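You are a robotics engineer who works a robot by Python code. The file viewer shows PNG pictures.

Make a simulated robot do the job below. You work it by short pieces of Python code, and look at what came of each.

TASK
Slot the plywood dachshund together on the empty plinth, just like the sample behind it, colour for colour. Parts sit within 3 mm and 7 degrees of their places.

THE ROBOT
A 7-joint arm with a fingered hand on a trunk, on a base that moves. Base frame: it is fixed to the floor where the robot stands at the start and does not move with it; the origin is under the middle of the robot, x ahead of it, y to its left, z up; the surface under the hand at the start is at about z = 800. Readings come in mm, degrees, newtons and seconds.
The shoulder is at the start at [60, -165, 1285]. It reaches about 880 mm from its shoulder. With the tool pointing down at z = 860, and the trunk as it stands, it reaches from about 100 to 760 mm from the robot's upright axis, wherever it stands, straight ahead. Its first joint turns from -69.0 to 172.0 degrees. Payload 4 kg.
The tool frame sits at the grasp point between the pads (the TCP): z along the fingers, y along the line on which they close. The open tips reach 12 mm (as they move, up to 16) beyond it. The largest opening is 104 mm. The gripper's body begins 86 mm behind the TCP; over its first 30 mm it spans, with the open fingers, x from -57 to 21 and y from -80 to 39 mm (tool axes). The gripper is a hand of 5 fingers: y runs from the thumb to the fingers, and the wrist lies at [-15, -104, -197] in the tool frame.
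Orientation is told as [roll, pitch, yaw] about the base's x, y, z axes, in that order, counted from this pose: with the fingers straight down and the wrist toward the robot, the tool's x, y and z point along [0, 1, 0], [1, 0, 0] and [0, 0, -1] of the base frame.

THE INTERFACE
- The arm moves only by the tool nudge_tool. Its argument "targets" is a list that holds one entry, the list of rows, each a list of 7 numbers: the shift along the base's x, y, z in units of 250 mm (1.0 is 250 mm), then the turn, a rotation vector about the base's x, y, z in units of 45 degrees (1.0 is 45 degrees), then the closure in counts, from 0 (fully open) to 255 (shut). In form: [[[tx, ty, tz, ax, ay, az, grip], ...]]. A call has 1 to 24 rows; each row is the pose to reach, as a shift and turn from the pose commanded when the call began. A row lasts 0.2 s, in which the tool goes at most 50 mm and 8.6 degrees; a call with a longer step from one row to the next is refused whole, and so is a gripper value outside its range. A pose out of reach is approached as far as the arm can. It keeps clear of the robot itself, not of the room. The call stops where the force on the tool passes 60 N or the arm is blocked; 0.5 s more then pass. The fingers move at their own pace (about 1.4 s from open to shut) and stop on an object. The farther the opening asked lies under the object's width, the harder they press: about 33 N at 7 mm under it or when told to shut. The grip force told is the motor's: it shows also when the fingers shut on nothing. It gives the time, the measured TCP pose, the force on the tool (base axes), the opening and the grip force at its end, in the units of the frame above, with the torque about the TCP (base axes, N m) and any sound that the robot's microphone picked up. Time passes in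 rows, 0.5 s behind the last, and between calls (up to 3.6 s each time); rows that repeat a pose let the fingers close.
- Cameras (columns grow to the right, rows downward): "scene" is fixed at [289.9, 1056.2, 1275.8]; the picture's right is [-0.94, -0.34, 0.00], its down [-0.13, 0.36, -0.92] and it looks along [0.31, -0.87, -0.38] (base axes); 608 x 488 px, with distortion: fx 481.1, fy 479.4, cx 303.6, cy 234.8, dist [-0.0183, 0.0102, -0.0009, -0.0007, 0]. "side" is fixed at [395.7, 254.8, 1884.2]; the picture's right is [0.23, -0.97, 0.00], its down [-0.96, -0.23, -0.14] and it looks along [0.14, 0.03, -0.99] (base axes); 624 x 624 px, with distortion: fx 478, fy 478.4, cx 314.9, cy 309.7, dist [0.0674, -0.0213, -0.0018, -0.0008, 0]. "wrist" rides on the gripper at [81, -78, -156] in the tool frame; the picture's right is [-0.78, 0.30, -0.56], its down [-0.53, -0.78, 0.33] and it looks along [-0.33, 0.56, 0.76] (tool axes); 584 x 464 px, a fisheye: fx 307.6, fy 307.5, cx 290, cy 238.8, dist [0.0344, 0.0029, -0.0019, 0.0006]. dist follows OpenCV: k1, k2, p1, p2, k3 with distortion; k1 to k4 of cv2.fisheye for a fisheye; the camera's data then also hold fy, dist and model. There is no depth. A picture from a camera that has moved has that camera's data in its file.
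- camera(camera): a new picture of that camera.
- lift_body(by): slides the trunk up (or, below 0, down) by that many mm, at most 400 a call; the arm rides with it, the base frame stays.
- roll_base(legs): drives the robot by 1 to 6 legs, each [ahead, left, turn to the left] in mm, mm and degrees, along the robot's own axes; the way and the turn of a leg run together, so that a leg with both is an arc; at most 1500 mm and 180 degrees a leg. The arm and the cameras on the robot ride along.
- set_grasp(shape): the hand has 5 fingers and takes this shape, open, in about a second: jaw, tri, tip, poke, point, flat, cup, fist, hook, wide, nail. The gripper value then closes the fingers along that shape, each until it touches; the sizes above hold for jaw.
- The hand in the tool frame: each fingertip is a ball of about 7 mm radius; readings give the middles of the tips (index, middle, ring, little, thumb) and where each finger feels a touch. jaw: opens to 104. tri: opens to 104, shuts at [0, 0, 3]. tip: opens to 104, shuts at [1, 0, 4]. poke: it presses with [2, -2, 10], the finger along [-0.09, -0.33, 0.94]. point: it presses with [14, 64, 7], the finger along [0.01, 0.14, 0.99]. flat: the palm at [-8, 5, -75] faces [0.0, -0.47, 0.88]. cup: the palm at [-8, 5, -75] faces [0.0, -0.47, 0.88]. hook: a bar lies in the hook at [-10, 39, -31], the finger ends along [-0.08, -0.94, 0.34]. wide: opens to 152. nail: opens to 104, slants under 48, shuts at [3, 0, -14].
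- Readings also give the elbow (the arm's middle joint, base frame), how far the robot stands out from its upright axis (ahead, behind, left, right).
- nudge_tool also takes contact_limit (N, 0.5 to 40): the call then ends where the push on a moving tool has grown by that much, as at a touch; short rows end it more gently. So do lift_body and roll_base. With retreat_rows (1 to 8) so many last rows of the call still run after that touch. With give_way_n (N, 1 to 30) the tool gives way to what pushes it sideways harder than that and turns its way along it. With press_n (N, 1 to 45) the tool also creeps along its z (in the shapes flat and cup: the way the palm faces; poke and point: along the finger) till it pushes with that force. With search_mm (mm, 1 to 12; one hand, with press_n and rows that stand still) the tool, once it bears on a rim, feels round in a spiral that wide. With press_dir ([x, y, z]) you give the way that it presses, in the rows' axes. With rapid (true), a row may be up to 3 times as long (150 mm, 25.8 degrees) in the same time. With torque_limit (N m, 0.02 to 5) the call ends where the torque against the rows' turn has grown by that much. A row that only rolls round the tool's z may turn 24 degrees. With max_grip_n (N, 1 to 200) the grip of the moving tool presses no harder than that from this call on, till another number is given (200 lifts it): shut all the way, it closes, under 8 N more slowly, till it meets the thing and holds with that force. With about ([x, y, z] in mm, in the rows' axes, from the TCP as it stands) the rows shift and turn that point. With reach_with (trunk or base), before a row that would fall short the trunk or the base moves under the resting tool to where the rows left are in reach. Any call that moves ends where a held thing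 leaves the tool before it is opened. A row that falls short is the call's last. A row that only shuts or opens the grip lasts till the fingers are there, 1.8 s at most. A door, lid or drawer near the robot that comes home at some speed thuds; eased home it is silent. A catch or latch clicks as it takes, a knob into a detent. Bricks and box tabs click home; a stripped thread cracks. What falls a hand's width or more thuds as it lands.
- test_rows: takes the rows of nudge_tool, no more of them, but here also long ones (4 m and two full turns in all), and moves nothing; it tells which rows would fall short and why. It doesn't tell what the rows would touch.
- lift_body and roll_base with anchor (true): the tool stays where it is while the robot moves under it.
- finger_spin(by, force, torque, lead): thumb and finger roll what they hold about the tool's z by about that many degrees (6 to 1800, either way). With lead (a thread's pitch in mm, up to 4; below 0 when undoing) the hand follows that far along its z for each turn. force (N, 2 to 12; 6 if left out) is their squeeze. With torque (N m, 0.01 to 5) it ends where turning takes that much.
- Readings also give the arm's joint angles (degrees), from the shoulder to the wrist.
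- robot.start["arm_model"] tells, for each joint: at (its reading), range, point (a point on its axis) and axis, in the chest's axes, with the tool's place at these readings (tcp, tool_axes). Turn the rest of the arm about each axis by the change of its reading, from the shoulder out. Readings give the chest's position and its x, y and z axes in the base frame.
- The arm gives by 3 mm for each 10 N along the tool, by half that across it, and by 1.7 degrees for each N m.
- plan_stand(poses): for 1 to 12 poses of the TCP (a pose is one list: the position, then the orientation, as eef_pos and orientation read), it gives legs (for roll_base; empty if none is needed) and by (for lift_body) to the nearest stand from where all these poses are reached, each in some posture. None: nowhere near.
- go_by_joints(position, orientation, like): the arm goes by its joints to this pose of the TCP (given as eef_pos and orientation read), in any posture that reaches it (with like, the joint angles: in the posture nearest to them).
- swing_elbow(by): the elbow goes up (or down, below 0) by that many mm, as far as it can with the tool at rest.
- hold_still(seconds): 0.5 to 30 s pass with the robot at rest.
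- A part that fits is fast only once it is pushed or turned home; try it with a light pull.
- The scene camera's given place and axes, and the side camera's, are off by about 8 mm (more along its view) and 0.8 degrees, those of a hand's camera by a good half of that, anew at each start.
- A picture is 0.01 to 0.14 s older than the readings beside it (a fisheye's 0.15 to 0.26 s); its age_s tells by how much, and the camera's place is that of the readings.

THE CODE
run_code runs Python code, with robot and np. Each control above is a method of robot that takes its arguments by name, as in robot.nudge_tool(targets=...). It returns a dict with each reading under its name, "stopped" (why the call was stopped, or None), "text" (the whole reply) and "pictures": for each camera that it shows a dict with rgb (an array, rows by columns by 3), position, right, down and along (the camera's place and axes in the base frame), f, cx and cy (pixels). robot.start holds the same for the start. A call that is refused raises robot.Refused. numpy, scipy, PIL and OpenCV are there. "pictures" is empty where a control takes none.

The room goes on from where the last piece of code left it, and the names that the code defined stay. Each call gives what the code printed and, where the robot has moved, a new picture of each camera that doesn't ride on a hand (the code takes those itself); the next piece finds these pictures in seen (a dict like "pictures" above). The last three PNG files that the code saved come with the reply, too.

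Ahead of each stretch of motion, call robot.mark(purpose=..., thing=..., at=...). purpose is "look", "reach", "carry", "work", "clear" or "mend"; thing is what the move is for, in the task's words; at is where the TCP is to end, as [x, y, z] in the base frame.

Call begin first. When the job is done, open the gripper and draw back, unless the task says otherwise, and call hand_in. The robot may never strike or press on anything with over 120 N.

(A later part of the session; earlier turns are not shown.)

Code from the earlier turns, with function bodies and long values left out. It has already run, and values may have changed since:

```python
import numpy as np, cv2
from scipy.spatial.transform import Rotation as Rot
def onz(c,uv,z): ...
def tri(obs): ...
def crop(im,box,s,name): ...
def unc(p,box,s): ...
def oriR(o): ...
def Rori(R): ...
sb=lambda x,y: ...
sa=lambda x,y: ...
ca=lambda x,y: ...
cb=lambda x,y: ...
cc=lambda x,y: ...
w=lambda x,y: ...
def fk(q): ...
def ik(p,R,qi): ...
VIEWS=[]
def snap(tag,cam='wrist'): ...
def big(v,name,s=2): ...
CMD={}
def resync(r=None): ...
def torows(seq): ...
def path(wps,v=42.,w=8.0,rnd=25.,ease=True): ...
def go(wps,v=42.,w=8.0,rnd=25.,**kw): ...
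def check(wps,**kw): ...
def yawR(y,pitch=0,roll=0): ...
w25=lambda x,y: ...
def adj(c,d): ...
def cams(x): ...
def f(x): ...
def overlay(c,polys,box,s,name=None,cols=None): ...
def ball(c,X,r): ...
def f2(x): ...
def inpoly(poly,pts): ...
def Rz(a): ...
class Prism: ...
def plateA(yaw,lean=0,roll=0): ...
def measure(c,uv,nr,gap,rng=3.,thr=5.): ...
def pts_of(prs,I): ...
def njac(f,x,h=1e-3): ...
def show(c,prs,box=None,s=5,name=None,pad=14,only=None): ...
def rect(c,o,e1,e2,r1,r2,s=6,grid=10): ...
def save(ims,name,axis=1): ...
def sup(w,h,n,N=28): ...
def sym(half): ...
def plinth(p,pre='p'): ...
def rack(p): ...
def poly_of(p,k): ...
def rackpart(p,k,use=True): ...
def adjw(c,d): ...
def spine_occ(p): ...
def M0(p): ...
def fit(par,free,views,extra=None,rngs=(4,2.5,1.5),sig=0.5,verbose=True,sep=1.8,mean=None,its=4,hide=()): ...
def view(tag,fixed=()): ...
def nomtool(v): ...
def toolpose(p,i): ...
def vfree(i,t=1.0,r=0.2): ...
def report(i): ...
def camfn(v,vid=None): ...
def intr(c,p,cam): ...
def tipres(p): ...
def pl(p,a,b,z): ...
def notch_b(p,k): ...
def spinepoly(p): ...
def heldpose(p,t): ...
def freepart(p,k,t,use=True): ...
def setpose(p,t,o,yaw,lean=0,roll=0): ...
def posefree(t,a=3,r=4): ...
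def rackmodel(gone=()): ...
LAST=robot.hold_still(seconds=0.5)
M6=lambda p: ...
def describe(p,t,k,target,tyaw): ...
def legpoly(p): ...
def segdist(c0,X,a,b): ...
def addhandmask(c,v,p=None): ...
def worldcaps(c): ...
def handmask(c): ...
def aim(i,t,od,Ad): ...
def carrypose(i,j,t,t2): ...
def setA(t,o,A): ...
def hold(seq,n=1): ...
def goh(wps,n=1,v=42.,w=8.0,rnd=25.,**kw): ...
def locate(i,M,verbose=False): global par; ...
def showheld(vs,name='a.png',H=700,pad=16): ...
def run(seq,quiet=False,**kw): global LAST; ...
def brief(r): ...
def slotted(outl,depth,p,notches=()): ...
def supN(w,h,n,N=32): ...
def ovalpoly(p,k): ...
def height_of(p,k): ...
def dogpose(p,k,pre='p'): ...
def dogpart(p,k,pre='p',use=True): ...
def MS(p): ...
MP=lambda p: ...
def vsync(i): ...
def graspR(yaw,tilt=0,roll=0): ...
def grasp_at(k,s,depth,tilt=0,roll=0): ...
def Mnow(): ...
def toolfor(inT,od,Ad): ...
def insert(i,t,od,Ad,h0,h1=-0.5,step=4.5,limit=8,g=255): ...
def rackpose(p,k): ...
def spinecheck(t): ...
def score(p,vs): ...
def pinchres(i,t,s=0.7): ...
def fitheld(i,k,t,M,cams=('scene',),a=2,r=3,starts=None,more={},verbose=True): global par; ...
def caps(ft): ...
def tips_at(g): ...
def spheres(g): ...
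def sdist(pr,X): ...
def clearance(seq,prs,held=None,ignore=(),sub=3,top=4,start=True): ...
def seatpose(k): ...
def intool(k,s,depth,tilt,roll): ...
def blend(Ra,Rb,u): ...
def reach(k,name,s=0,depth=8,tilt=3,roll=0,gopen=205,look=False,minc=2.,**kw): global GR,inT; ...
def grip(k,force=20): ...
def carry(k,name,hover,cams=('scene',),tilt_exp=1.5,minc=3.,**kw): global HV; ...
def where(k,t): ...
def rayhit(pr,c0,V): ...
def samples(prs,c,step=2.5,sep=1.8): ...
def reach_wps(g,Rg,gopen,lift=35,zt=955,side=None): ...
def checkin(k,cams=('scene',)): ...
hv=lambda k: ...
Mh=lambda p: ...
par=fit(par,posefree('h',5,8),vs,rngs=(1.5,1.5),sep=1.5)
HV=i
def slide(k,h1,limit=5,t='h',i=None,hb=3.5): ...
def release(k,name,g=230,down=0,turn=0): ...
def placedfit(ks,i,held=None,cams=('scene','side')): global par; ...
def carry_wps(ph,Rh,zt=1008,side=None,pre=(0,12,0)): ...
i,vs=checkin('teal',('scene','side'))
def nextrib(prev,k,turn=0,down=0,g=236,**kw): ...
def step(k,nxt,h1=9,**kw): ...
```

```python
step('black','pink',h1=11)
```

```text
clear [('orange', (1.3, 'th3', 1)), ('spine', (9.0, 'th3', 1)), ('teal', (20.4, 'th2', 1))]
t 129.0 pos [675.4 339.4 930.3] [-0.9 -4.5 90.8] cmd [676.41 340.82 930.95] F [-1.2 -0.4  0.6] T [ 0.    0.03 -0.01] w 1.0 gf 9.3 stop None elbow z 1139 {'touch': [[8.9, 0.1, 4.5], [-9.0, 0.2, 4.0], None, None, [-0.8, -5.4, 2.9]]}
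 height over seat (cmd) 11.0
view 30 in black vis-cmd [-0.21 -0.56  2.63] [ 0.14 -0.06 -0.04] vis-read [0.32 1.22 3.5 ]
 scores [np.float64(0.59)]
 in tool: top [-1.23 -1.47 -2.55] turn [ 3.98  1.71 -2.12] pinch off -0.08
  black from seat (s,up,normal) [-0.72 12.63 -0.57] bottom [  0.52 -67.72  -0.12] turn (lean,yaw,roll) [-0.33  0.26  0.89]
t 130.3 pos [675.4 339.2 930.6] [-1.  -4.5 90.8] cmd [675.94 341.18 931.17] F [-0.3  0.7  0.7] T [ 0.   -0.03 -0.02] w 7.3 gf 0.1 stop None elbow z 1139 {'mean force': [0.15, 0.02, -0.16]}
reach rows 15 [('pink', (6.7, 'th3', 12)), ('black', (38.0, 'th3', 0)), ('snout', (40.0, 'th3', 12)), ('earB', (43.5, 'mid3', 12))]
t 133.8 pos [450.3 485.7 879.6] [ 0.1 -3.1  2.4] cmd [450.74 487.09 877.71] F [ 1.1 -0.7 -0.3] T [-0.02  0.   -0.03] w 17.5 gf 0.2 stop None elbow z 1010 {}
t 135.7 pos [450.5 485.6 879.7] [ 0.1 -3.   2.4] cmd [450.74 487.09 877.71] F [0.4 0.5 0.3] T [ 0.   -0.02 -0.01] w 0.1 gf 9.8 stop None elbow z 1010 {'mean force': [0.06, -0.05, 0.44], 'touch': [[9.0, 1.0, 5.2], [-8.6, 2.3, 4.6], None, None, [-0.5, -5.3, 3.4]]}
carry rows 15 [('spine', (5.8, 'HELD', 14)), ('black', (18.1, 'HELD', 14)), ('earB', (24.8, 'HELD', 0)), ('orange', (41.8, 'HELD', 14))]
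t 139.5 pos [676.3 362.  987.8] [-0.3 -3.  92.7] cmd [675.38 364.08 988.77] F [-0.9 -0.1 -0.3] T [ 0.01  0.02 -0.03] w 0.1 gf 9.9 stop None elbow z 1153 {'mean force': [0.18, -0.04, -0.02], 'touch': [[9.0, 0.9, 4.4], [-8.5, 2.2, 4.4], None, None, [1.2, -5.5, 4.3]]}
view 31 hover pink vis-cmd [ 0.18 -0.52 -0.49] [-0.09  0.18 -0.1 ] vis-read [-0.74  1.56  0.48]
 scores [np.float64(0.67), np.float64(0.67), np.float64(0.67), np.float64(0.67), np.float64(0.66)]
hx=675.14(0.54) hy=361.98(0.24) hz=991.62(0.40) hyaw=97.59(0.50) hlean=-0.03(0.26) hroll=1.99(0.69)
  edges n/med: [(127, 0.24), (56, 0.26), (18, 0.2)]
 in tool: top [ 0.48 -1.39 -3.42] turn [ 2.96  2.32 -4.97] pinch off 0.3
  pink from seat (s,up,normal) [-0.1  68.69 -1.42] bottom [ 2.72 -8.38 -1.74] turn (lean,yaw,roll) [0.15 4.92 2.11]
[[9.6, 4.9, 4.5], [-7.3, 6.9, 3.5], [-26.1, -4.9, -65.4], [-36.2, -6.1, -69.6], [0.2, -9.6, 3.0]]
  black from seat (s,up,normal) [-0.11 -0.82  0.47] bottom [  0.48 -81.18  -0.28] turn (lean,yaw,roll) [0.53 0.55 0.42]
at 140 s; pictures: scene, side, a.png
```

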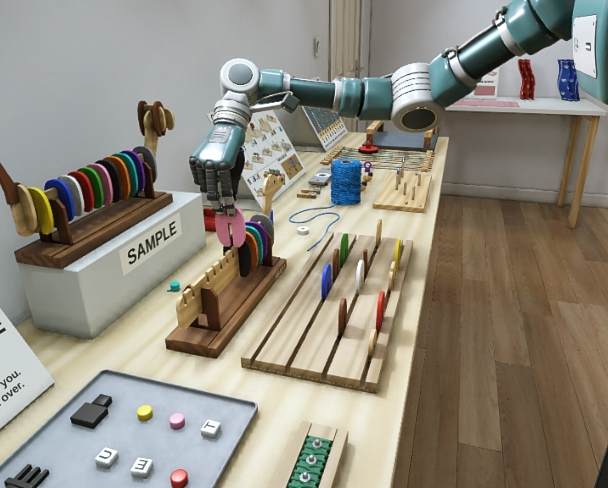

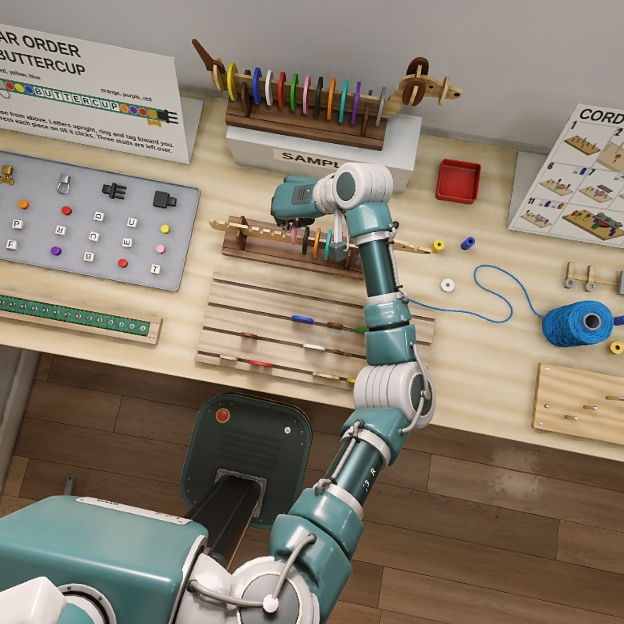

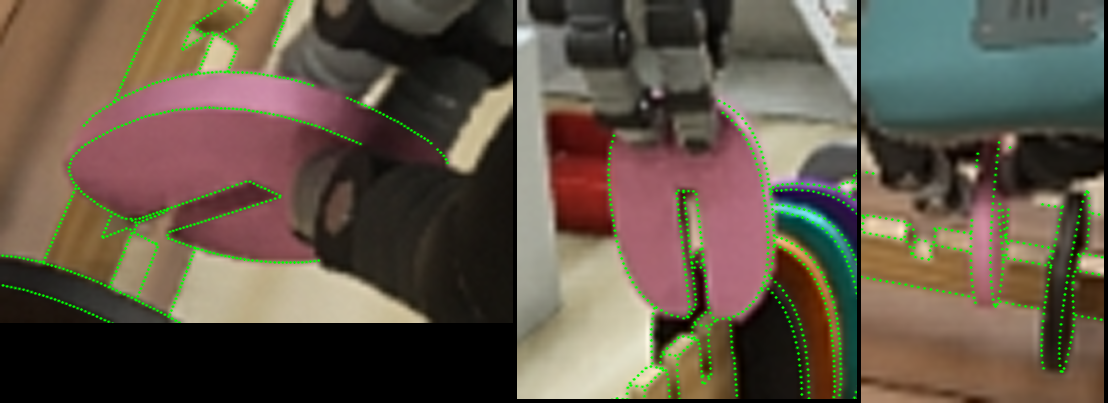

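```python
step('pink','green',h1=10.5,depth=8.5)
```

```text
clear [('black', (1.0, 'th3', 1)), ('spine', (8.0, 'th3', 1)), ('orange', (20.3, 'th2', 1))]
t 143.4 pos [675.4 363.7 931.8] [-2.2 -3.2 88.1] cmd [675.59 365.58 930.6 ] F [-0.2 -0.6 -0.6] T [ 0.   -0.03  0.02] w 0.1 gf 10.2 stop None elbow z 1130 {'touch': [[10.3, 0.7, 3.9], [-8.7, 2.1, 3.7], None, None, [0.6, -4.8, 3.7]]}
 height over seat (cmd) 10.5
view 32 in pink vis-cmd [-0.26 -0.47  0.69] [0.04 0.35 0.29] vis-read [ 0.04  1.1  -0.8 ]
 scores [np.float64(0.67)]
 in tool: top [-0.11 -1.22 -3.28] turn [ 2.88  3.46 -5.3 ] pinch off 0.17
  pink from seat (s,up,normal) [-0.3  11.28 -0.09] bottom [  1.4  -65.83  -0.15] turn (lean,yaw,roll) [0.04 0.77 1.27]
t 144.9 pos [675.5 363.6 932.1] [-2.3 -3.2 88.1] cmd [675.7  365.27 930.31] F [-0.2  0.1  0.2] T [0.01 0.02 0.01] w 10.5 gf 0.0 stop None elbow z 1130 {'mean force': [-0.03, 0.02, -0.28]}
reach rows 15 [('green', (6.7, 'th3', 12)), ('pink', (35.9, 'mid3', 0)), ('black', (36.4, 'th3', 0)), ('orange', (36.8, 'th3', 0))]
t 148.3 pos [520.1 165.3 875. ] [-0.2 -2.8  2.6] cmd [519.35 165.69 873.96] F [-0.3  0.7 -0.1] T [-0.01  0.02  0.  ] w 19.6 gf 0.1 stop None elbow z 1097 {}
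t 149.6 pos [520.6 164.2 873. ] [-0.3 -2.7  2.6] cmd [519.35 165.69 873.96] F [-0.3 -0.1 -0.5] T [0.03 0.01 0.  ] w 2.7 gf 9.5 stop None elbow z 1098 {'mean force': [-0.23, -0.2, 0.0], 'touch': [[8.7, 3.8, 3.5], [-8.5, 3.2, 3.5], None, None, [0.3, -2.0, 3.4]]}
carry rows 15 [('spine', (5.8, 'HELD', 14)), ('pink', (10.0, 'HELD', 13)), ('black', (17.9, 'HELD', 11)), ('orange', (22.4, 'HELD', 10))]
t 153.4 pos [675.  387.3 986.2] [-0.4 -3.  92.7] cmd [674.27 388.05 985.06] F [-0.1 -0.7 -0.1] T [ 0.   -0.02  0.  ] w 2.6 gf 9.8 stop None elbow z 1150 {'mean force': [-0.04, -0.16, -0.19], 'touch': [[8.1, 3.8, 2.9], [-8.3, 3.1, 2.6], None, None, [0.0, -1.8, 3.1]]}
view 33 hover green vis-cmd [0.27 0.06 1.24] [-0.27  0.3   0.08] vis-read [-0.46  0.82  0.1 ]
 scores [np.float64(0.63), np.float64(0.63), np.float64(0.63), np.float64(0.63), np.float64(0.62)]
hx=673.85(0.41) hy=389.26(0.23) hz=991.21(0.37) hyaw=91.08(0.50) hlean=2.10(0.26) hroll=0.07(0.50)
  edges n/med: [(131, 0.23), (72, 0.3), (22, 0.33)]
 in tool: top [ 0.6   1.41 -4.85] turn [4.9  0.44 1.65] pinch off -0.23
  green from seat (s,up,normal) [-0.08 69.36  1.89] bottom [ 0.23 -4.46 -0.94] turn (lean,yaw,roll) [ 2.2  -1.58  0.21]
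[[8.1, 8.5, 4.7], [-7.7, 6.9, 3.9], [-25.1, -4.5, -66.0], [-37.2, -4.9, -69.8], [0.8, -7.6, 2.9]]
  pink from seat (s,up,normal) [ 0.12  0.11 -0.12] bottom [  0.26 -77.02  -0.57] turn (lean,yaw,roll) [0.34 0.42 0.11]
at 153 s; pictures: scene, side, a.png
```

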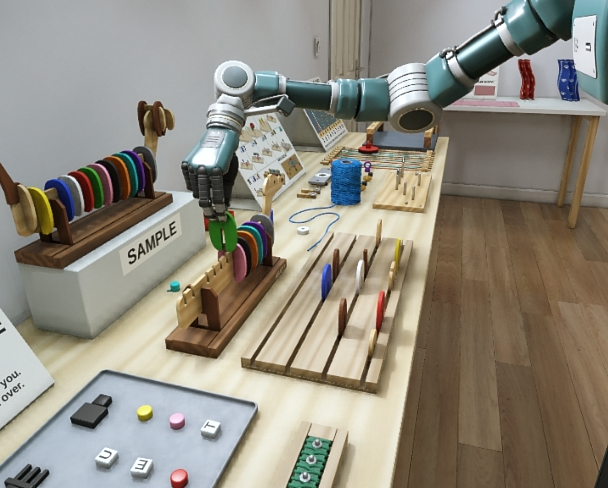

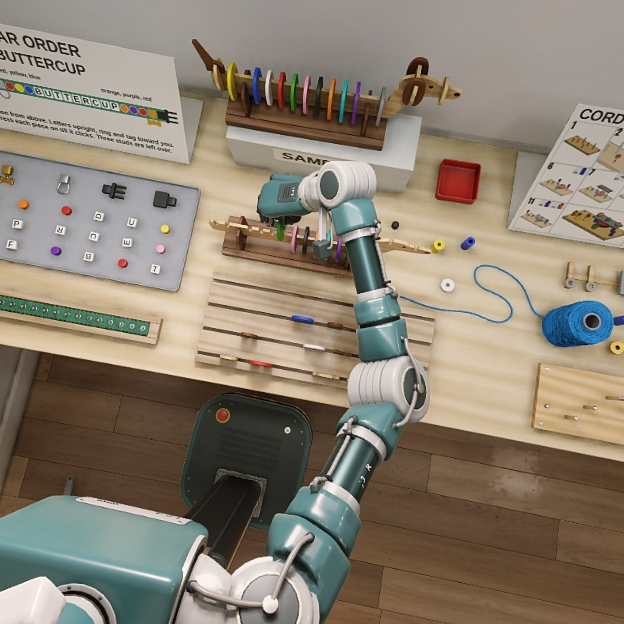

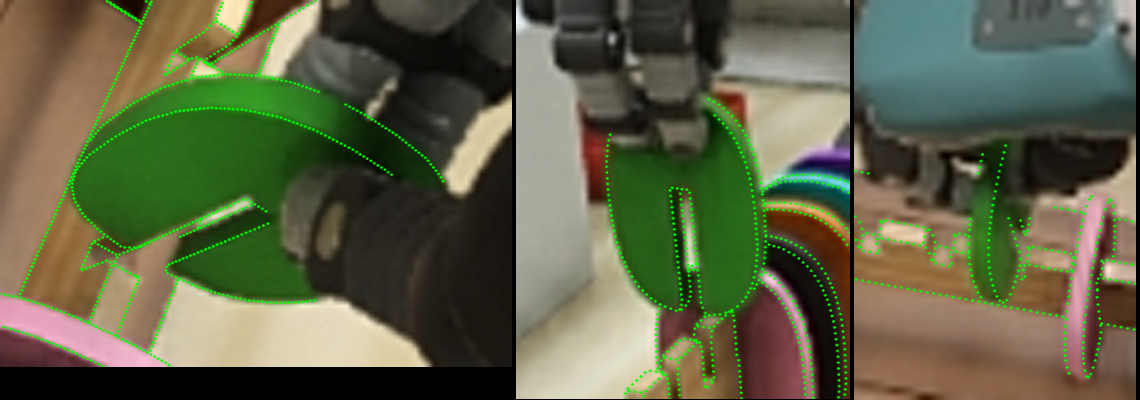

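```python
def lowest(k,lo=3,hi=13,need=0.3,g=233):
    od,Ad=seatpose(k); tp,R=toolpose(par,HV); bias=tp-VIEWS[HV]['cmd'][0]; prs=Mnow()(par)
    for h in np.arange(lo,hi+.1,1.):
        p1,R1=aim(HV,'h',od+[0,0,h],Ad); c=clearance([(p1+bias,R1,255),(p1+bias,R1,g)],prs,start=False,sub=2,top=1)[0][1][0]
        if c>=need: break
    print(' h1',h,c); return h
step('green','red',h1=lowest('green',hi=12.5),depth=8)
```

```text
h1 12.0 -1.5
 clear [('pink', (-1.6, 'th3', 1)), ('spine', (6.2, 'th3', 1)), ('black', (17.5, 'th2', 1))]
t 156.6 pos [674.4 384.6 928.2] [-0.6 -5.5 94.1] cmd [674.44 386.5  927.65] F [-0.1 -0.4 -0.6] T [-0.03 -0.01 -0.02] w 0.9 gf 10.2 stop None elbow z 1138 {'touch': [[8.2, 4.6, 3.8], [-7.7, 3.3, 4.0], None, None, [-1.2, -2.9, 2.8]]}
 height over seat (cmd) 12.0
view 34 in green vis-cmd [-0.22 -0.44  1.57] [-0.01 -0.06 -0.29] vis-read [-0.02  1.49  1.77]
 scores [np.float64(0.69)]
 in tool: top [ 0.18  0.91 -4.77] turn [3.49 0.58 1.15] pinch off -0.12
  green from seat (s,up,normal) [-0.14 12.96 -0.93] bottom [  0.38 -60.88   1.34] turn (lean,yaw,roll) [-1.76  0.17  0.4 ]
t 157.9 pos [674.2 384.7 928.4] [-0.6 -5.5 94.1] cmd [674.6  386.53 928.4 ] F [ 0.  -0.2 -0.7] T [-0.03  0.04  0.01] w 6.3 gf 0.0 stop None elbow z 1138 {'mean force': [0.29, 0.17, 0.06]}
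reach rows 15 [('red', (6.7, 'th3', 12)), ('earB', (26.3, 'idx2', 12)), ('green', (37.8, 'mid3', 0)), ('pink', (38.6, 'th3', 0))]
t 161.9 pos [402.5 374.7 872.6] [ 0.1 -3.   2.4] cmd [400.34 376.86 871.85] F [-0.1 -0.1 -0.4] T [ 0.03 -0.03 -0.01] w 16.8 gf 0.0 stop None elbow z 1037 {}
t 163.0 pos [402.4 374.8 872.4] [ 0.1 -2.8  2.4] cmd [400.34 376.86 871.85] F [-0.1  0.9 -0.8] T [ 0.02 -0.02 -0.02] w 2.2 gf 10.0 stop None elbow z 1037 {'mean force': [-0.23, -0.15, 0.5], 'touch': [[9.2, 2.7, 3.6], [-9.5, 3.0, 3.0], None, None, [0.1, -3.3, 3.5]]}
carry rows 15 [('spine', (5.8, 'HELD', 14)), ('green', (18.1, 'HELD', 14)), ('snout', (26.5, 'HELD', 0)), ('earB', (36.0, 'idx2', 0))]
t 167.4 pos [673.8 409.8 982.6] [-0.1 -3.1 92.6] cmd [673.15 412.03 982.98] F [-0.5  0.4 -0.1] T [ 0.03 -0.02 -0.02] w 2.2 gf 10.2 stop None elbow z 1146 {'mean force': [-0.14, -0.06, -0.09], 'touch': [[8.0, 3.6, 3.2], [-8.6, 2.6, 2.8], None, None, [0.4, -3.0, 2.8]]}
view 35 hover red vis-cmd [ 1.15 -1.71 -1.47] [ 0.24  0.19 -0.01] vis-read [ 0.5   0.52 -1.09]
 scores [np.float64(0.62), np.float64(0.62), np.float64(0.62), np.float64(0.61), np.float64(0.61)]
hx=672.12(0.41) hy=410.76(0.24) hz=987.72(0.39) hyaw=92.58(0.49) hlean=2.33(0.25) hroll=0.30(0.52)
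  edges n/med: [(138, 0.23), (64, 0.33), (22, 0.35)]
 in tool: top [ 2.17  0.85 -6.17] turn [5.23 0.16 0.09] pinch off 0.93
  red from seat (s,up,normal) [ 0.66 66.32 -0.56] bottom [ 1.16 -4.88 -3.57] turn (lean,yaw,roll) [ 2.42 -0.08  0.41]
[[8.1, 7.9, 4.0], [-8.6, 8.4, 4.5], [-24.7, -5.1, -65.6], [-37.3, -5.7, -69.7], [0.1, -7.2, 3.2]]
  green from seat (s,up,normal) [0.44 0.38 0.11] bottom [  0.84 -73.5   -0.33] turn (lean,yaw,roll) [0.34 0.56 0.31]
at 167 s; pictures: scene, side, a.png
```

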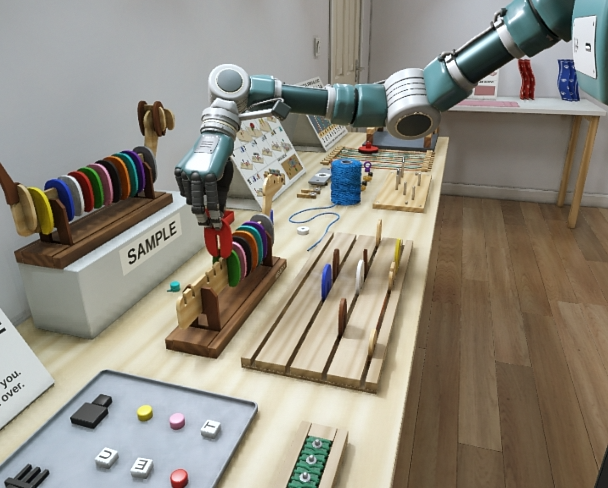

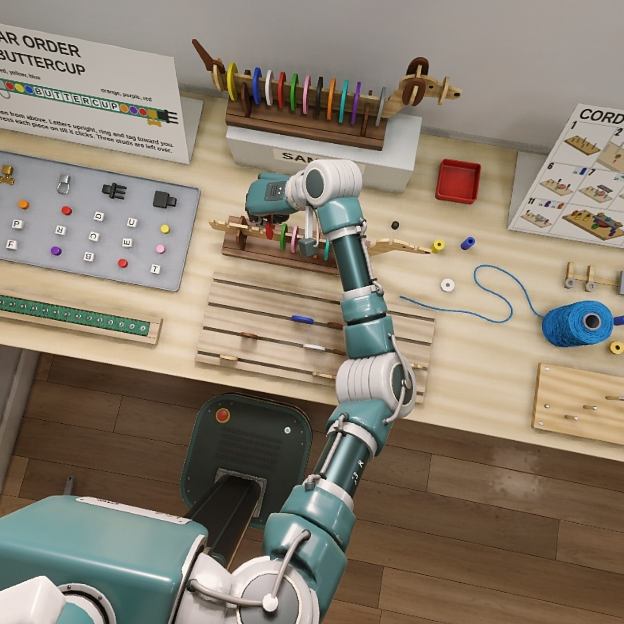

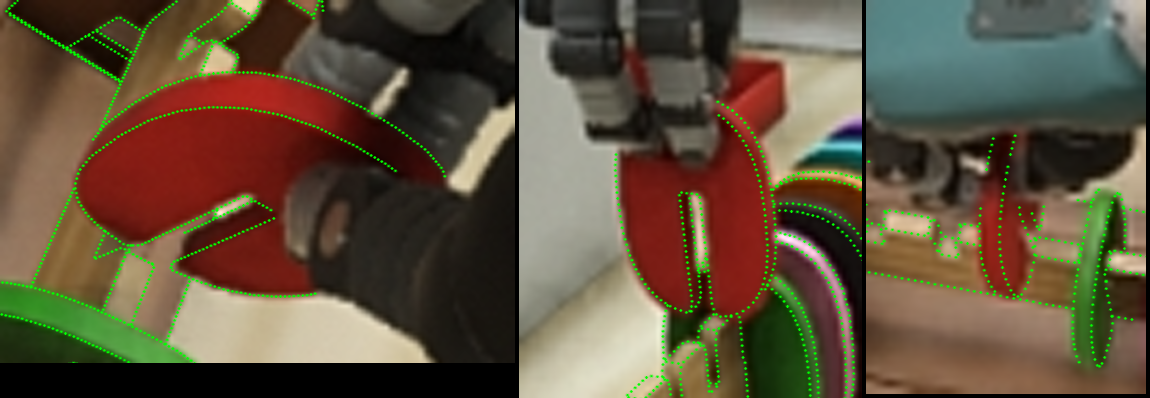

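```python
step('red','white',h1=11.5,depth=7.5)
```

```text
clear [('green', (-2.1, 'th3', 1)), ('spine', (3.9, 'th3', 1)), ('pink', (16.5, 'th2', 1))]
t 170.9 pos [672.8 413.3 933.1] [-0.6 -5.6 92.8] cmd [673.93 413.   933.1 ] F [ 0.2  0.8 -0.2] T [ 0.   -0.03  0.  ] w 2.0 gf 9.8 stop stopped in row 14: contact elbow z 1130 {'touch': [[9.3, 4.0, 3.9], [-9.0, 2.5, 3.0], None, None, [0.0, -2.0, 3.5]]}
 height over seat (cmd) 16.4
Traceback (most recent call last):
  File "code64", line 1, in <module>
    step('red','white',h1=11.5,depth=7.5)
    ~~~~^^^^^^^^^^^^^^^^^^^^^^^^^^^^^^^^^
  File "code60", line 3, in step
    r=slide(k,h1); assert not r['stopped']
                          ^^^^^^^^^^^^^^^^
AssertionError
at 171 s; pictures: scene, side
```

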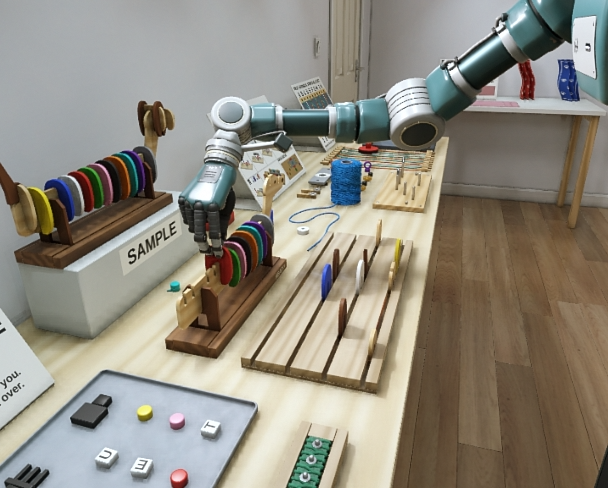

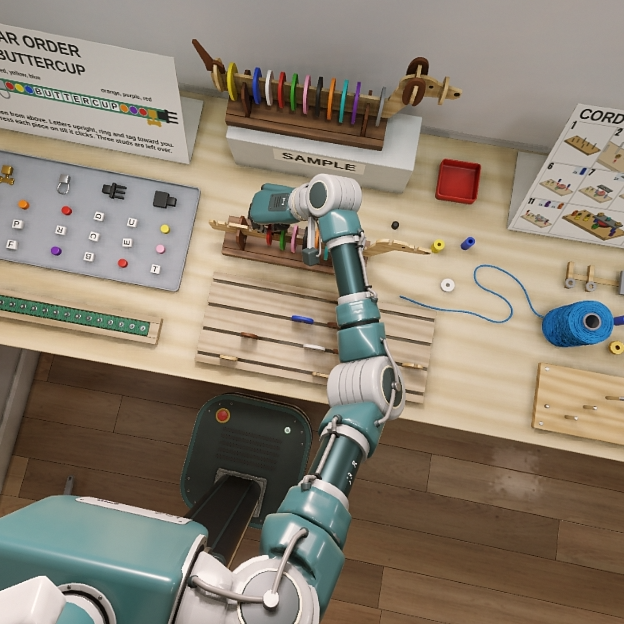

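```python
i,vs=checkin('red',('scene','side')); showheld(vs,H=620,pad=22)
```

```text
view 36 in red vis-cmd [-0.79  1.57  0.7 ] [ 0.09  0.14 -0.  ] vis-read [ 1.04  0.25 -0.18]
 scores [np.float64(0.7)]
 in tool: top [ 1.82  1.37 -6.13] turn [4.64 0.42 0.46] pinch off 0.66
  red from seat (s,up,normal) [ 0.77 17.73  2.86] bottom [  0.92 -53.53   3.65] turn (lean,yaw,roll) [-0.64 -0.36  0.13]
at 171 s; pictures: a.png
```

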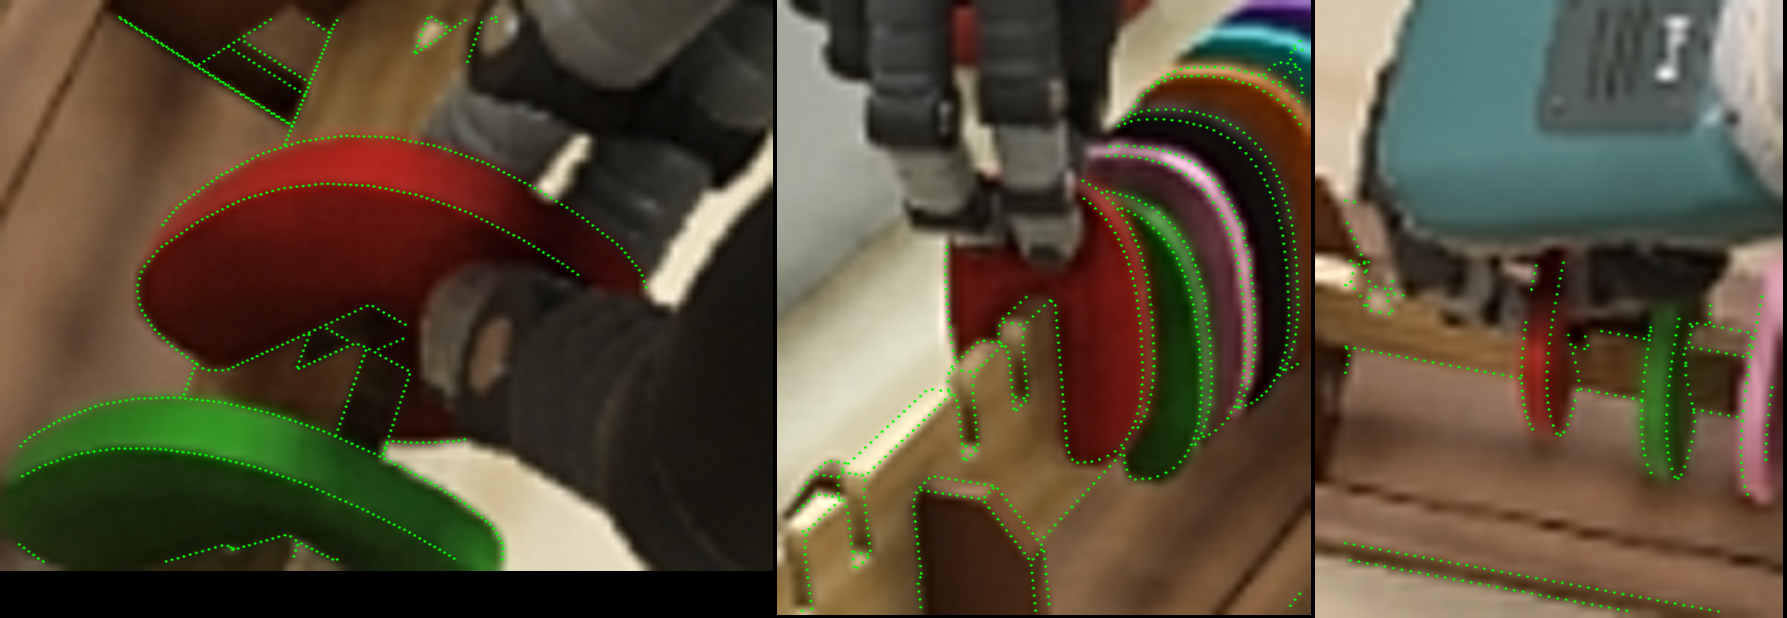

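```python
def redo(k,i,h1,up=19.5):
    od,Ad=seatpose(k); p1,R1=aim(i,'IN',od+[0,0,up],Ad)
    seq=[(p1,R1,255)]*2+[(p1-[0,0,d],R1,255) for d in np.linspace(0,up-h1,4)[1:]]
    r=run(seq,contact_limit=5); return r
def finish(k,h1):
    i,vs=checkin(k,('scene','side')); od,Ad=seatpose(k); o,A=heldpose(par,'IN'); e=Rot.from_matrix(Ad.T@A).as_rotvec(degrees=True); d=(o-od)@Ad
    if not(abs(d[1]-h1)<3.5 and abs(d[0])<2 and abs(d[2])<2 and abs(e[1])<7): showheld(vs,H=500); raise RuntimeError('check')
    return -0.8*e[1] if abs(e[1])>2.5 else 0
HV=i; setA('h',*heldpose(par,'IN'))
r=redo('red',i,11.5); assert not r['stopped']
turn=finish('red',11.5)
nextrib('red','white',turn=turn,g=233,depth=7.5)
```

```text
t 172.3 pos [675.1 409.6 928. ] [-0.6 -5.1 93.2] cmd [675.57 409.14 925.99] F [ 0.9 -0.4  0. ] T [-0.02 -0.01 -0.02] w 2.0 gf 10.1 stop None elbow z 1132 {'touch': [[8.8, 4.2, 3.2], [-9.2, 2.5, 2.7], None, None, [-0.8, -1.8, 3.2]]}
view 37 in red vis-cmd [-1.7   1.29  2.41] [ 0.13 -0.07  0.08] vis-read [-1.22  0.83  0.4 ]
 scores [np.float64(0.65)]
 in tool: top [ 1.97  1.49 -5.86] turn [4.7  0.13 0.04] pinch off 0.52
  red from seat (s,up,normal) [ 1.04 12.96 -0.1 ] bottom [  0.72 -58.31   0.09] turn (lean,yaw,roll) [-0.15  0.49 -0.26]
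t 173.6 pos [675.2 409.7 928.4] [-0.6 -5.1 93.2] cmd [675.57 409.14 925.99] F [ 0.9 -0.8  0.1] T [0.   0.01 0.01] w 9.7 gf 0.1 stop None elbow z 1132 {'mean force': [0.02, 0.21, -0.3]}
reach rows 15 [('white', (6.7, 'th3', 12)), ('earA', (20.2, 'mid2', 12)), ('blue', (24.1, 'idx2', 12)), ('head', (29.1, 'th2', 12))]
t 177.8 pos [458.3 270.8 870.2] [-0.2 -3.2  2.7] cmd [459.84 271.28 871.42] F [-0.1 -0.8  0.2] T [-0.04  0.01 -0.01] w 17.5 gf 0.0 stop None elbow z 1056 {}
t 178.9 pos [458.1 270.9 870.2] [-0.2 -3.2  2.7] cmd [459.84 271.28 871.42] F [ 0.4 -0.3  0. ] T [-0.01 -0.04 -0.02] w 0.5 gf 9.9 stop None elbow z 1056 {'mean force': [0.21, 0.17, 0.11], 'touch': [[8.4, 1.2, 3.6], [-9.0, 1.3, 4.2], None, None, [0.2, -4.7, 2.5]]}
carry rows 15 [('spine', (5.8, 'HELD', 14)), ('red', (16.0, 'HELD', 13)), ('tail', (23.2, 'HELD', 0)), ('earA', (28.8, 'mid2', 0))]
t 183.1 pos [672.3 436.1 982.1] [-0.2 -3.1 92.8] cmd [672.03 436.   982.6 ] F [-1.1  0.1 -0.4] T [-0.01  0.   -0.01] w 0.7 gf 10.1 stop None elbow z 1144 {'mean force': [0.01, 0.14, -0.35], 'touch': [[9.2, 2.0, 4.2], [-9.3, 2.1, 3.4], None, None, [0.2, -3.6, 3.0]]}
view 38 hover white vis-cmd [ 0.51  1.25 -0.96] [0.02 0.23 0.05] vis-read [ 0.24  1.16 -0.46]
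 scores [np.float64(0.75), np.float64(0.75), np.float64(0.74), np.float64(0.74), np.float64(0.49)]
hx=672.02(0.43) hy=436.21(0.21) hz=986.60(0.35) hyaw=96.00(0.49) hlean=2.51(0.22) hroll=0.05(0.57)
  edges n/med: [(126, 0.14), (67, 0.23), (21, 0.15)]
 in tool: top [ 0.56 -0.77 -5.01] turn [ 5.37  0.15 -3.28] pinch off 0.39
  white from seat (s,up,normal) [-0.42 65.43  0.86] bottom [-0.41 -4.84 -2.33] turn (lean,yaw,roll) [2.6  3.34 0.09]
[[8.7, 5.9, 5.1], [-9.2, 6.7, 3.8], [-25.2, -5.0, -64.9], [-36.3, -4.6, -71.3], [-0.2, -9.4, 2.9]]
  red from seat (s,up,normal) [0.22 0.26 0.05] bottom [  0.63 -71.    -0.48] turn (lean,yaw,roll) [0.42 1.19 0.33]
at 183 s; pictures: scene, side, a.png
```

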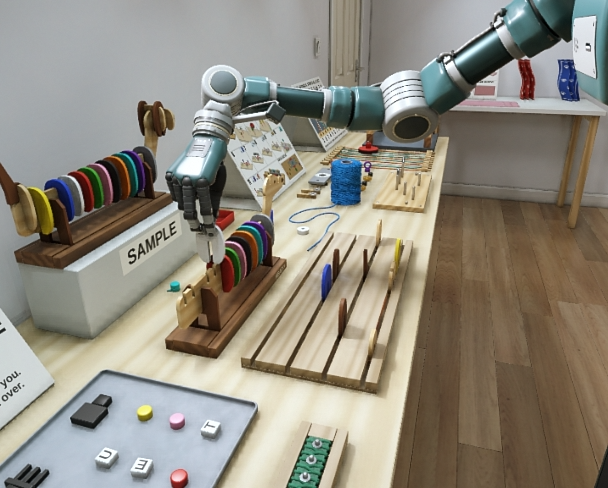

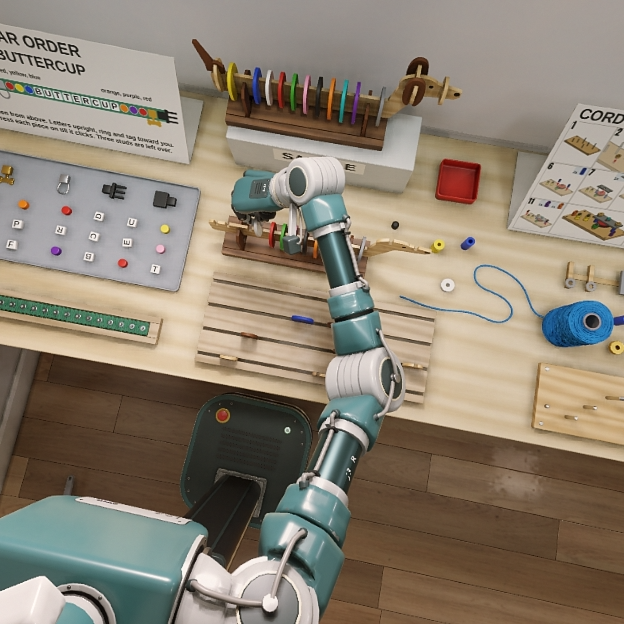

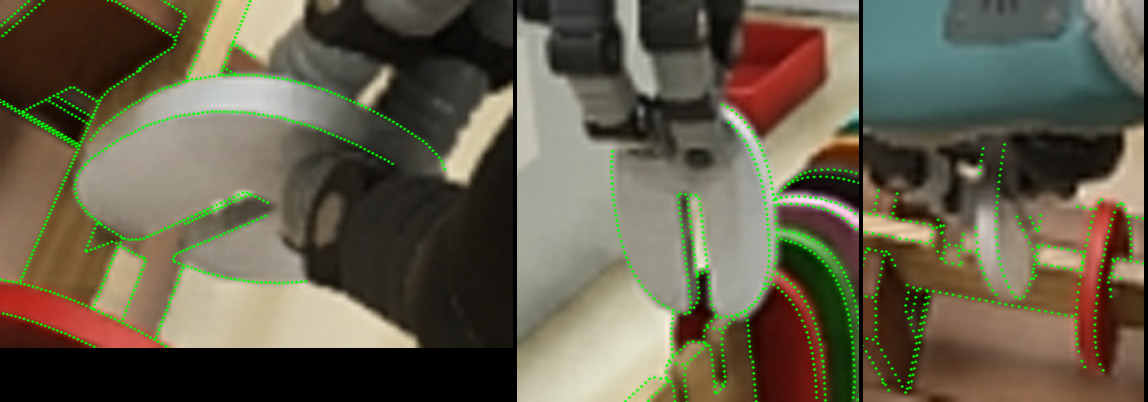

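```python
def step(k,nxt,h1=9,**kw):
    r=slide(k,h1); assert not r['stopped']
    turn=finish(k,h1)
    nextrib(k,nxt,turn=turn,g=233,**kw)
step('white','blue',h1=11,depth=7.5)
```

```text
clear [('red', (-0.1, 'th3', 1)), ('spine', (4.4, 'th3', 1)), ('green', (18.3, 'th2', 1))]
t 186.5 pos [670.5 434.6 928.5] [ 0.1 -5.8 89.6] cmd [671.83 435.43 928.22] F [ 0.3 -0.3  0.1] T [-0.01 -0.05 -0.03] w 1.5 gf 9.8 stop None elbow z 1124 {'touch': [[7.8, 1.8, 3.7], [-9.1, 2.0, 3.4], None, None, [-1.1, -4.0, 3.1]]}
 height over seat (cmd) 11.0
view 39 in white vis-cmd [-0.94  0.09  4.87] [0.25 0.06 0.28] vis-read [0.7  1.67 4.01]
 scores [np.float64(0.67)]
 in tool: top [-0.51 -0.43 -4.36] turn [ 5.64  0.49 -2.24] pinch off 0.02
  white from seat (s,up,normal) [ 0.01 15.63  0.  ] bottom [  0.78 -54.71  -0.09] turn (lean,yaw,roll) [ 0.08 -0.78  0.63]
Traceback (most recent call last):
  File "code67", line 6, in <module>
    step('white','blue',h1=11,depth=7.5)
    ~~~~^^^^^^^^^^^^^^^^^^^^^^^^^^^^^^^^
  File "code67", line 4, in step
    turn=finish(k,h1)
  File "code66", line 8, in finish
    if not(abs(d[1]-h1)<3.5 and abs(d[0])<2 and abs(d[2])<2 and abs(e[1])<7): showheld(vs,H=500); raise RuntimeError('check')
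                                                                                                  ^^^^^^^^^^^^^^^^^^^^^^^^^^^
RuntimeError: check
at 186 s; pictures: scene, side, a.png
```

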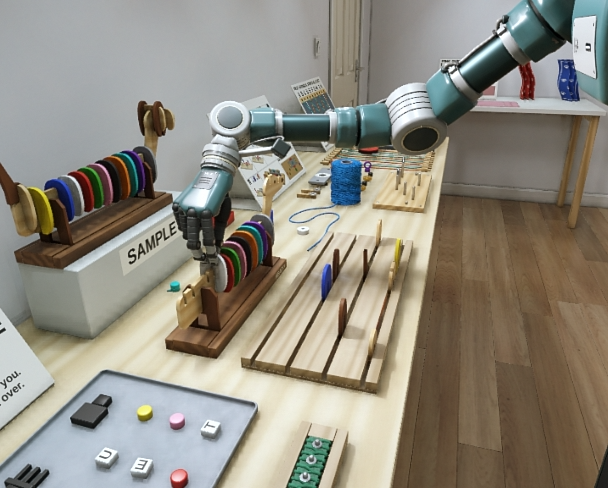

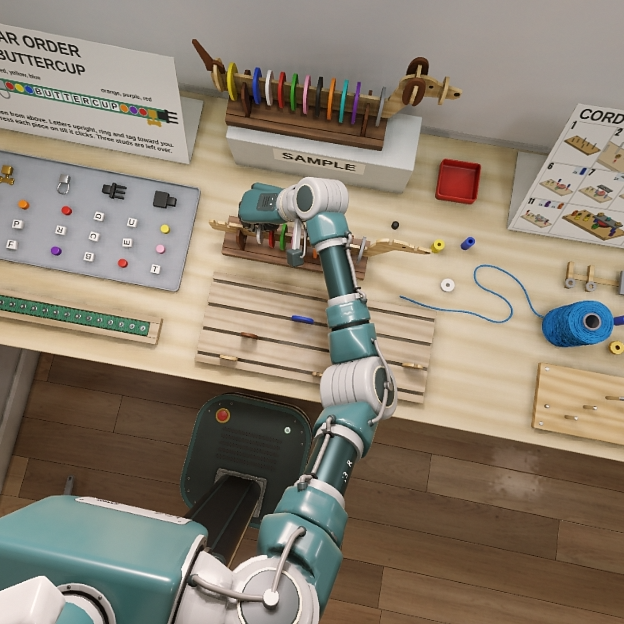

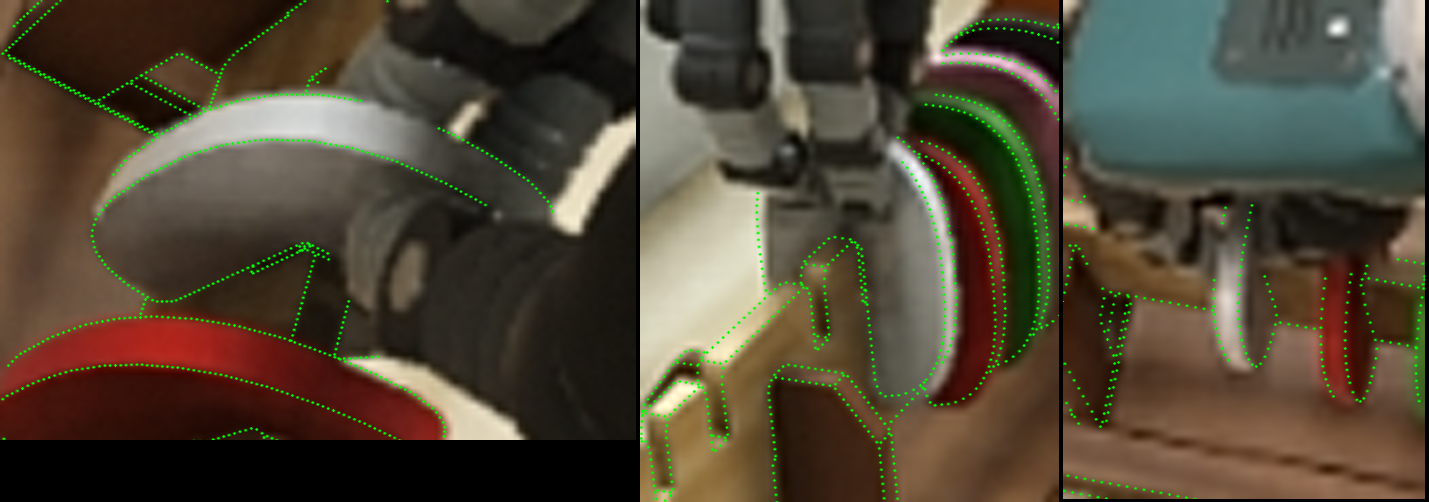

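```python
def finish(k,h1):
    i,vs=checkin(k,('scene','side')); od,Ad=seatpose(k); o,A=heldpose(par,'IN'); e=Rot.from_matrix(Ad.T@A).as_rotvec(degrees=True); d=(o-od)@Ad
    d[1]-=toolpose(par,i)[0][2]-VIEWS[i]['eef_pos'][2]
    if not(abs(d[1]-h1)<3 and abs(d[0])<2 and abs(d[2])<2 and abs(e[1])<7): showheld(vs,H=500); raise RuntimeError('check')
    return -0.8*e[1] if abs(e[1])>2.5 else 0
nextrib('white','blue',g=233,depth=7.5)
```

```text
t 188.0 pos [670.6 434.3 928.8] [ 0.1 -5.8 89.6] cmd [672.14 436.18 927.64] F [-0.9  0.   0.1] T [0.01 0.04 0.03] w 7.4 gf 0.0 stop None elbow z 1124 {'mean force': [0.02, 0.06, -0.22]}
reach rows 15 [('blue', (6.7, 'th3', 12)), ('red', (34.3, 'th3', 0)), ('white', (34.8, 'mid3', 0)), ('green', (38.5, 'th3', 0))]
t 191.4 pos [513.4 307.2 873.7] [ 0.1 -3.   2.6] cmd [513.28 309.57 872.72] F [ 0.5 -0.4 -0.3] T [-0.03 -0.02  0.  ] w 18.8 gf 0.1 stop None elbow z 1036 {}
t 192.9 pos [513.5 307.3 874.2] [ 0.1 -3.   2.6] cmd [513.28 309.57 872.72] F [-0.4  0.3 -0.5] T [ 0.03  0.   -0.02] w 0.2 gf 9.9 stop None elbow z 1036 {'mean force': [0.06, 0.02, 0.22], 'touch': [[9.1, 1.7, 4.4], [-9.6, 3.2, 2.8], None, None, [0.0, -3.7, 4.4]]}
carry rows 15 [('spine', (5.8, 'HELD', 14)), ('white', (14.6, 'HELD', 13)), ('legA', (25.0, 'HELD', 14)), ('red', (26.0, 'HELD', 11))]
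t 196.7 pos [669.7 458.4 984.4] [-0.3 -3.3 92.8] cmd [670.92 459.98 983.94] F [-0.2  0.4  0.2] T [0.01 0.02 0.03] w 0.2 gf 9.8 stop None elbow z 1141 {'mean force': [0.05, -0.01, -0.08], 'touch': [[9.5, 2.1, 4.9], [-9.2, 2.7, 4.3], None, None, [0.5, -4.0, 4.3]]}
view 40 hover blue vis-cmd [-2.1  -1.34  0.89] [-0.01  0.14  0.13] vis-read [-0.88  0.24  0.43]
 scores [np.float64(0.63), np.float64(0.63), np.float64(0.62), np.float64(0.62), np.float64(0.62)]
hx=667.25(0.51) hy=457.70(0.24) hz=987.04(0.43) hyaw=96.26(0.54) hlean=1.18(0.27) hroll=-0.94(0.70)
  edges n/med: [(104, 0.22), (67, 0.36), (22, 0.27)]
 in tool: top [ 1.61 -0.75 -2.26] turn [ 4.11 -0.78 -3.47] pinch off 0.01
  blue from seat (s,up,normal) [ 3.34 65.35 -1.44] bottom [ 2.2  -6.27 -2.96] turn (lean,yaw,roll) [ 1.24  3.59 -0.87]
[[9.1, 5.7, 5.4], [-9.0, 7.6, 3.9], [-25.4, -5.4, -65.6], [-36.9, -6.2, -70.9], [0.0, -9.6, 2.8]]
  white from seat (s,up,normal) [ 0.35 -0.25  0.07] bottom [  0.57 -70.59  -0.34] turn (lean,yaw,roll) [0.33 0.77 0.18]
at 197 s; pictures: scene, side, a.png
```

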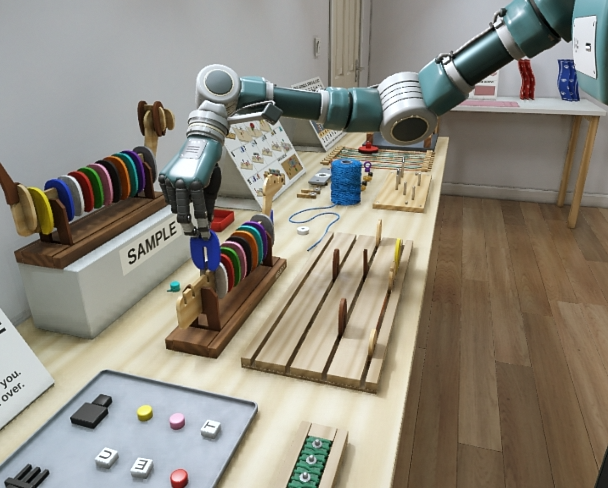

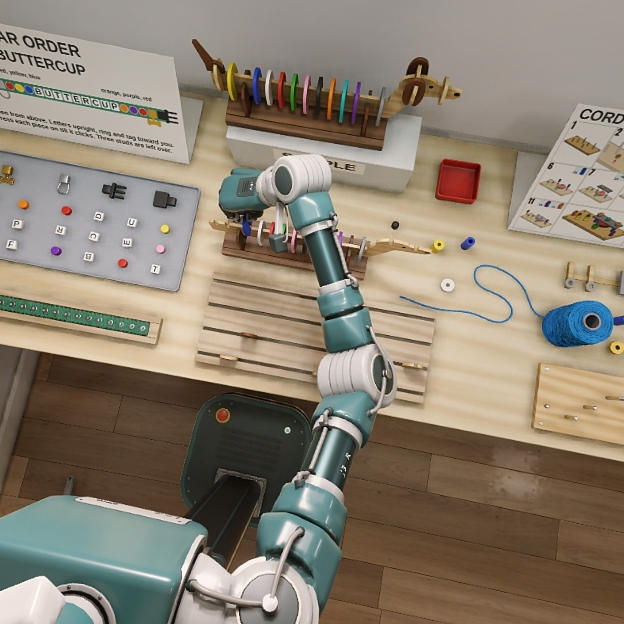

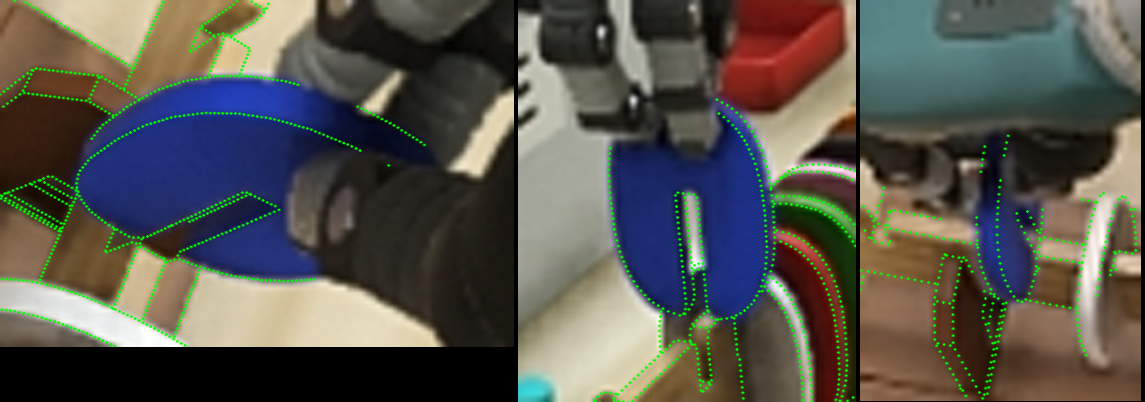

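```python
def slide(k,h1,limit=5,t='h',i=None,hb=3.5,hfree=None):
    i=i or HV; od,Ad=seatpose(k); o,A=heldpose(par,t); h=(o-od)[2]
    h0=min(h,(hv(k)-7 if hfree is None else hfree)+hb)
    p1,R1=aim(i,t,od+[0,0,h0],Ad)
    tp,R=toolpose(par,i); bias=tp-VIEWS[i]['cmd'][0]
    print(' clear',clearance([(p1+bias,R1,255),(p1+bias-[0,0,h0-h1],R1,255),(p1+bias-[0,0,h0-h1],R1,235)],Mnow()(par),start=False,sub=6,top=3))
    r,p1,R1=insert(i,t,od+0.45*bias*[1,1,0]+[0.25,0,0],Ad,h0=h0,h1=h1,limit=limit,step=5); CMD['p']=CMD['p']+0.4*bias; return r
step('blue','yellow',h1=10,depth=8)
```

```text
clear [('white', (1.7, 'th3', 1)), ('spine', (7.0, 'th3', 1)), ('red', (21.1, 'th2', 1))]
t 200.2 pos [672.5 460.2 928.6] [ 0.7 -4.1 89. ] cmd [673.63 461.03 928.59] F [-0.8  0.5  0.1] T [-0.03 -0.01 -0.01] w 0.2 gf 10.0 stop None elbow z 1129 {'touch': [[7.6, 2.2, 5.6], [-8.5, 3.1, 4.5], None, None, [0.6, -4.0, 4.4]]}
 height over seat (cmd) 10.0
view 41 in blue vis-cmd [-0.36 -0.05  2.72] [-0.04  0.12 -0.02] vis-read [-0.07  0.25  3.07]
 scores [np.float64(0.75)]
 in tool: top [ 0.85 -0.64 -1.72] turn [ 4.37  0.81 -4.33] pinch off -0.08
  blue from seat (s,up,normal) [-0.99 11.64  0.27] bottom [  0.91 -59.97   0.  ] turn (lean,yaw,roll) [0.2  0.76 1.53]
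t 201.7 pos [672.7 460.1 929. ] [ 0.7 -4.3 89. ] cmd [672.79 460.5  928.94] F [ 0.6  0.1 -0.3] T [-0.03  0.01  0.01] w 9.9 gf 0.0 stop None elbow z 1126 {'mean force': [-0.12, 0.01, 0.02]}
reach rows 15 [('yellow', (6.7, 'th3', 12)), ('tail', (35.5, 'idx3', 12)), ('white', (37.3, 'mid3', 0)), ('blue', (38.6, 'mid3', 0))]
t 205.8 pos [408.9 161.  879.4] [ 0.2 -3.   2.7] cmd [409.44 161.06 876.79] F [0.  0.8 0.4] T [0.02 0.   0.02] w 19.1 gf 0.1 stop None elbow z 1119 {}
t 207.3 pos [408.5 161.1 879.3] [ 0.2 -3.   2.7] cmd [409.44 161.06 876.79] F [-0.1 -0.7  0.3] T [ 0.04 -0.02  0.03] w 0.6 gf 10.1 stop None elbow z 1119 {'mean force': [-0.12, -0.1, 0.5], 'touch': [[7.6, 2.9, 3.8], [-9.1, 3.4, 3.2], None, None, [0.1, -2.9, 2.3]]}
carry rows 15 [('spine', (5.8, 'HELD', 14)), ('head', (15.2, 'HELD', 0)), ('blue', (19.9, 'HELD', 12)), ('legA', (25.8, 'HELD', 14))]
t 211.6 pos [668.5 507.2 990.7] [-0.1 -3.1 93. ] cmd [668.68 507.92 988.09] F [ 0.3  0.6 -0.7] T [ 0.01  0.01 -0.04] w 1.1 gf 10.1 stop None elbow z 1155 {'mean force': [-0.07, -0.12, 0.09], 'touch': [[8.6, 2.0, 4.4], [-9.2, 2.8, 3.4], None, None, [-1.1, -2.3, 2.3]]}
view 42 hover yellow vis-cmd [-0.21  0.94  0.78] [0.06 0.26 0.31] vis-read [-0.02  1.66 -1.84]
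 scores [np.float64(0.73), np.float64(0.73), np.float64(0.72), np.float64(0.57), np.float64(0.45)]
hx=668.95(0.38) hy=507.88(0.20) hz=991.62(0.32) hyaw=96.60(0.44) hlean=1.15(0.23) hroll=-0.58(0.46)
  edges n/med: [(117, 0.18), (91, 0.16), (18, 0.14)]
 in tool: top [-0.42 -0.86 -2.8 ] turn [ 3.97 -0.48 -3.63] pinch off 0.86
  yellow from seat (s,up,normal) [-0.7  68.6   0.61] bottom [-1.43 -7.59 -0.99] turn (lean,yaw,roll) [ 1.22  3.92 -0.51]
[[8.6, 7.2, 4.2], [-8.8, 7.7, 4.1], [-25.2, -3.9, -66.3], [-37.6, -5.7, -70.5], [0.1, -9.2, 3.1]]
  blue from seat (s,up,normal) [ 0.04  0.25 -0.08] bottom [ -0.02 -71.39  -0.45] turn (lean,yaw,roll) [ 0.3  -0.22 -0.05]
at 212 s; pictures: scene, side, a.png
```

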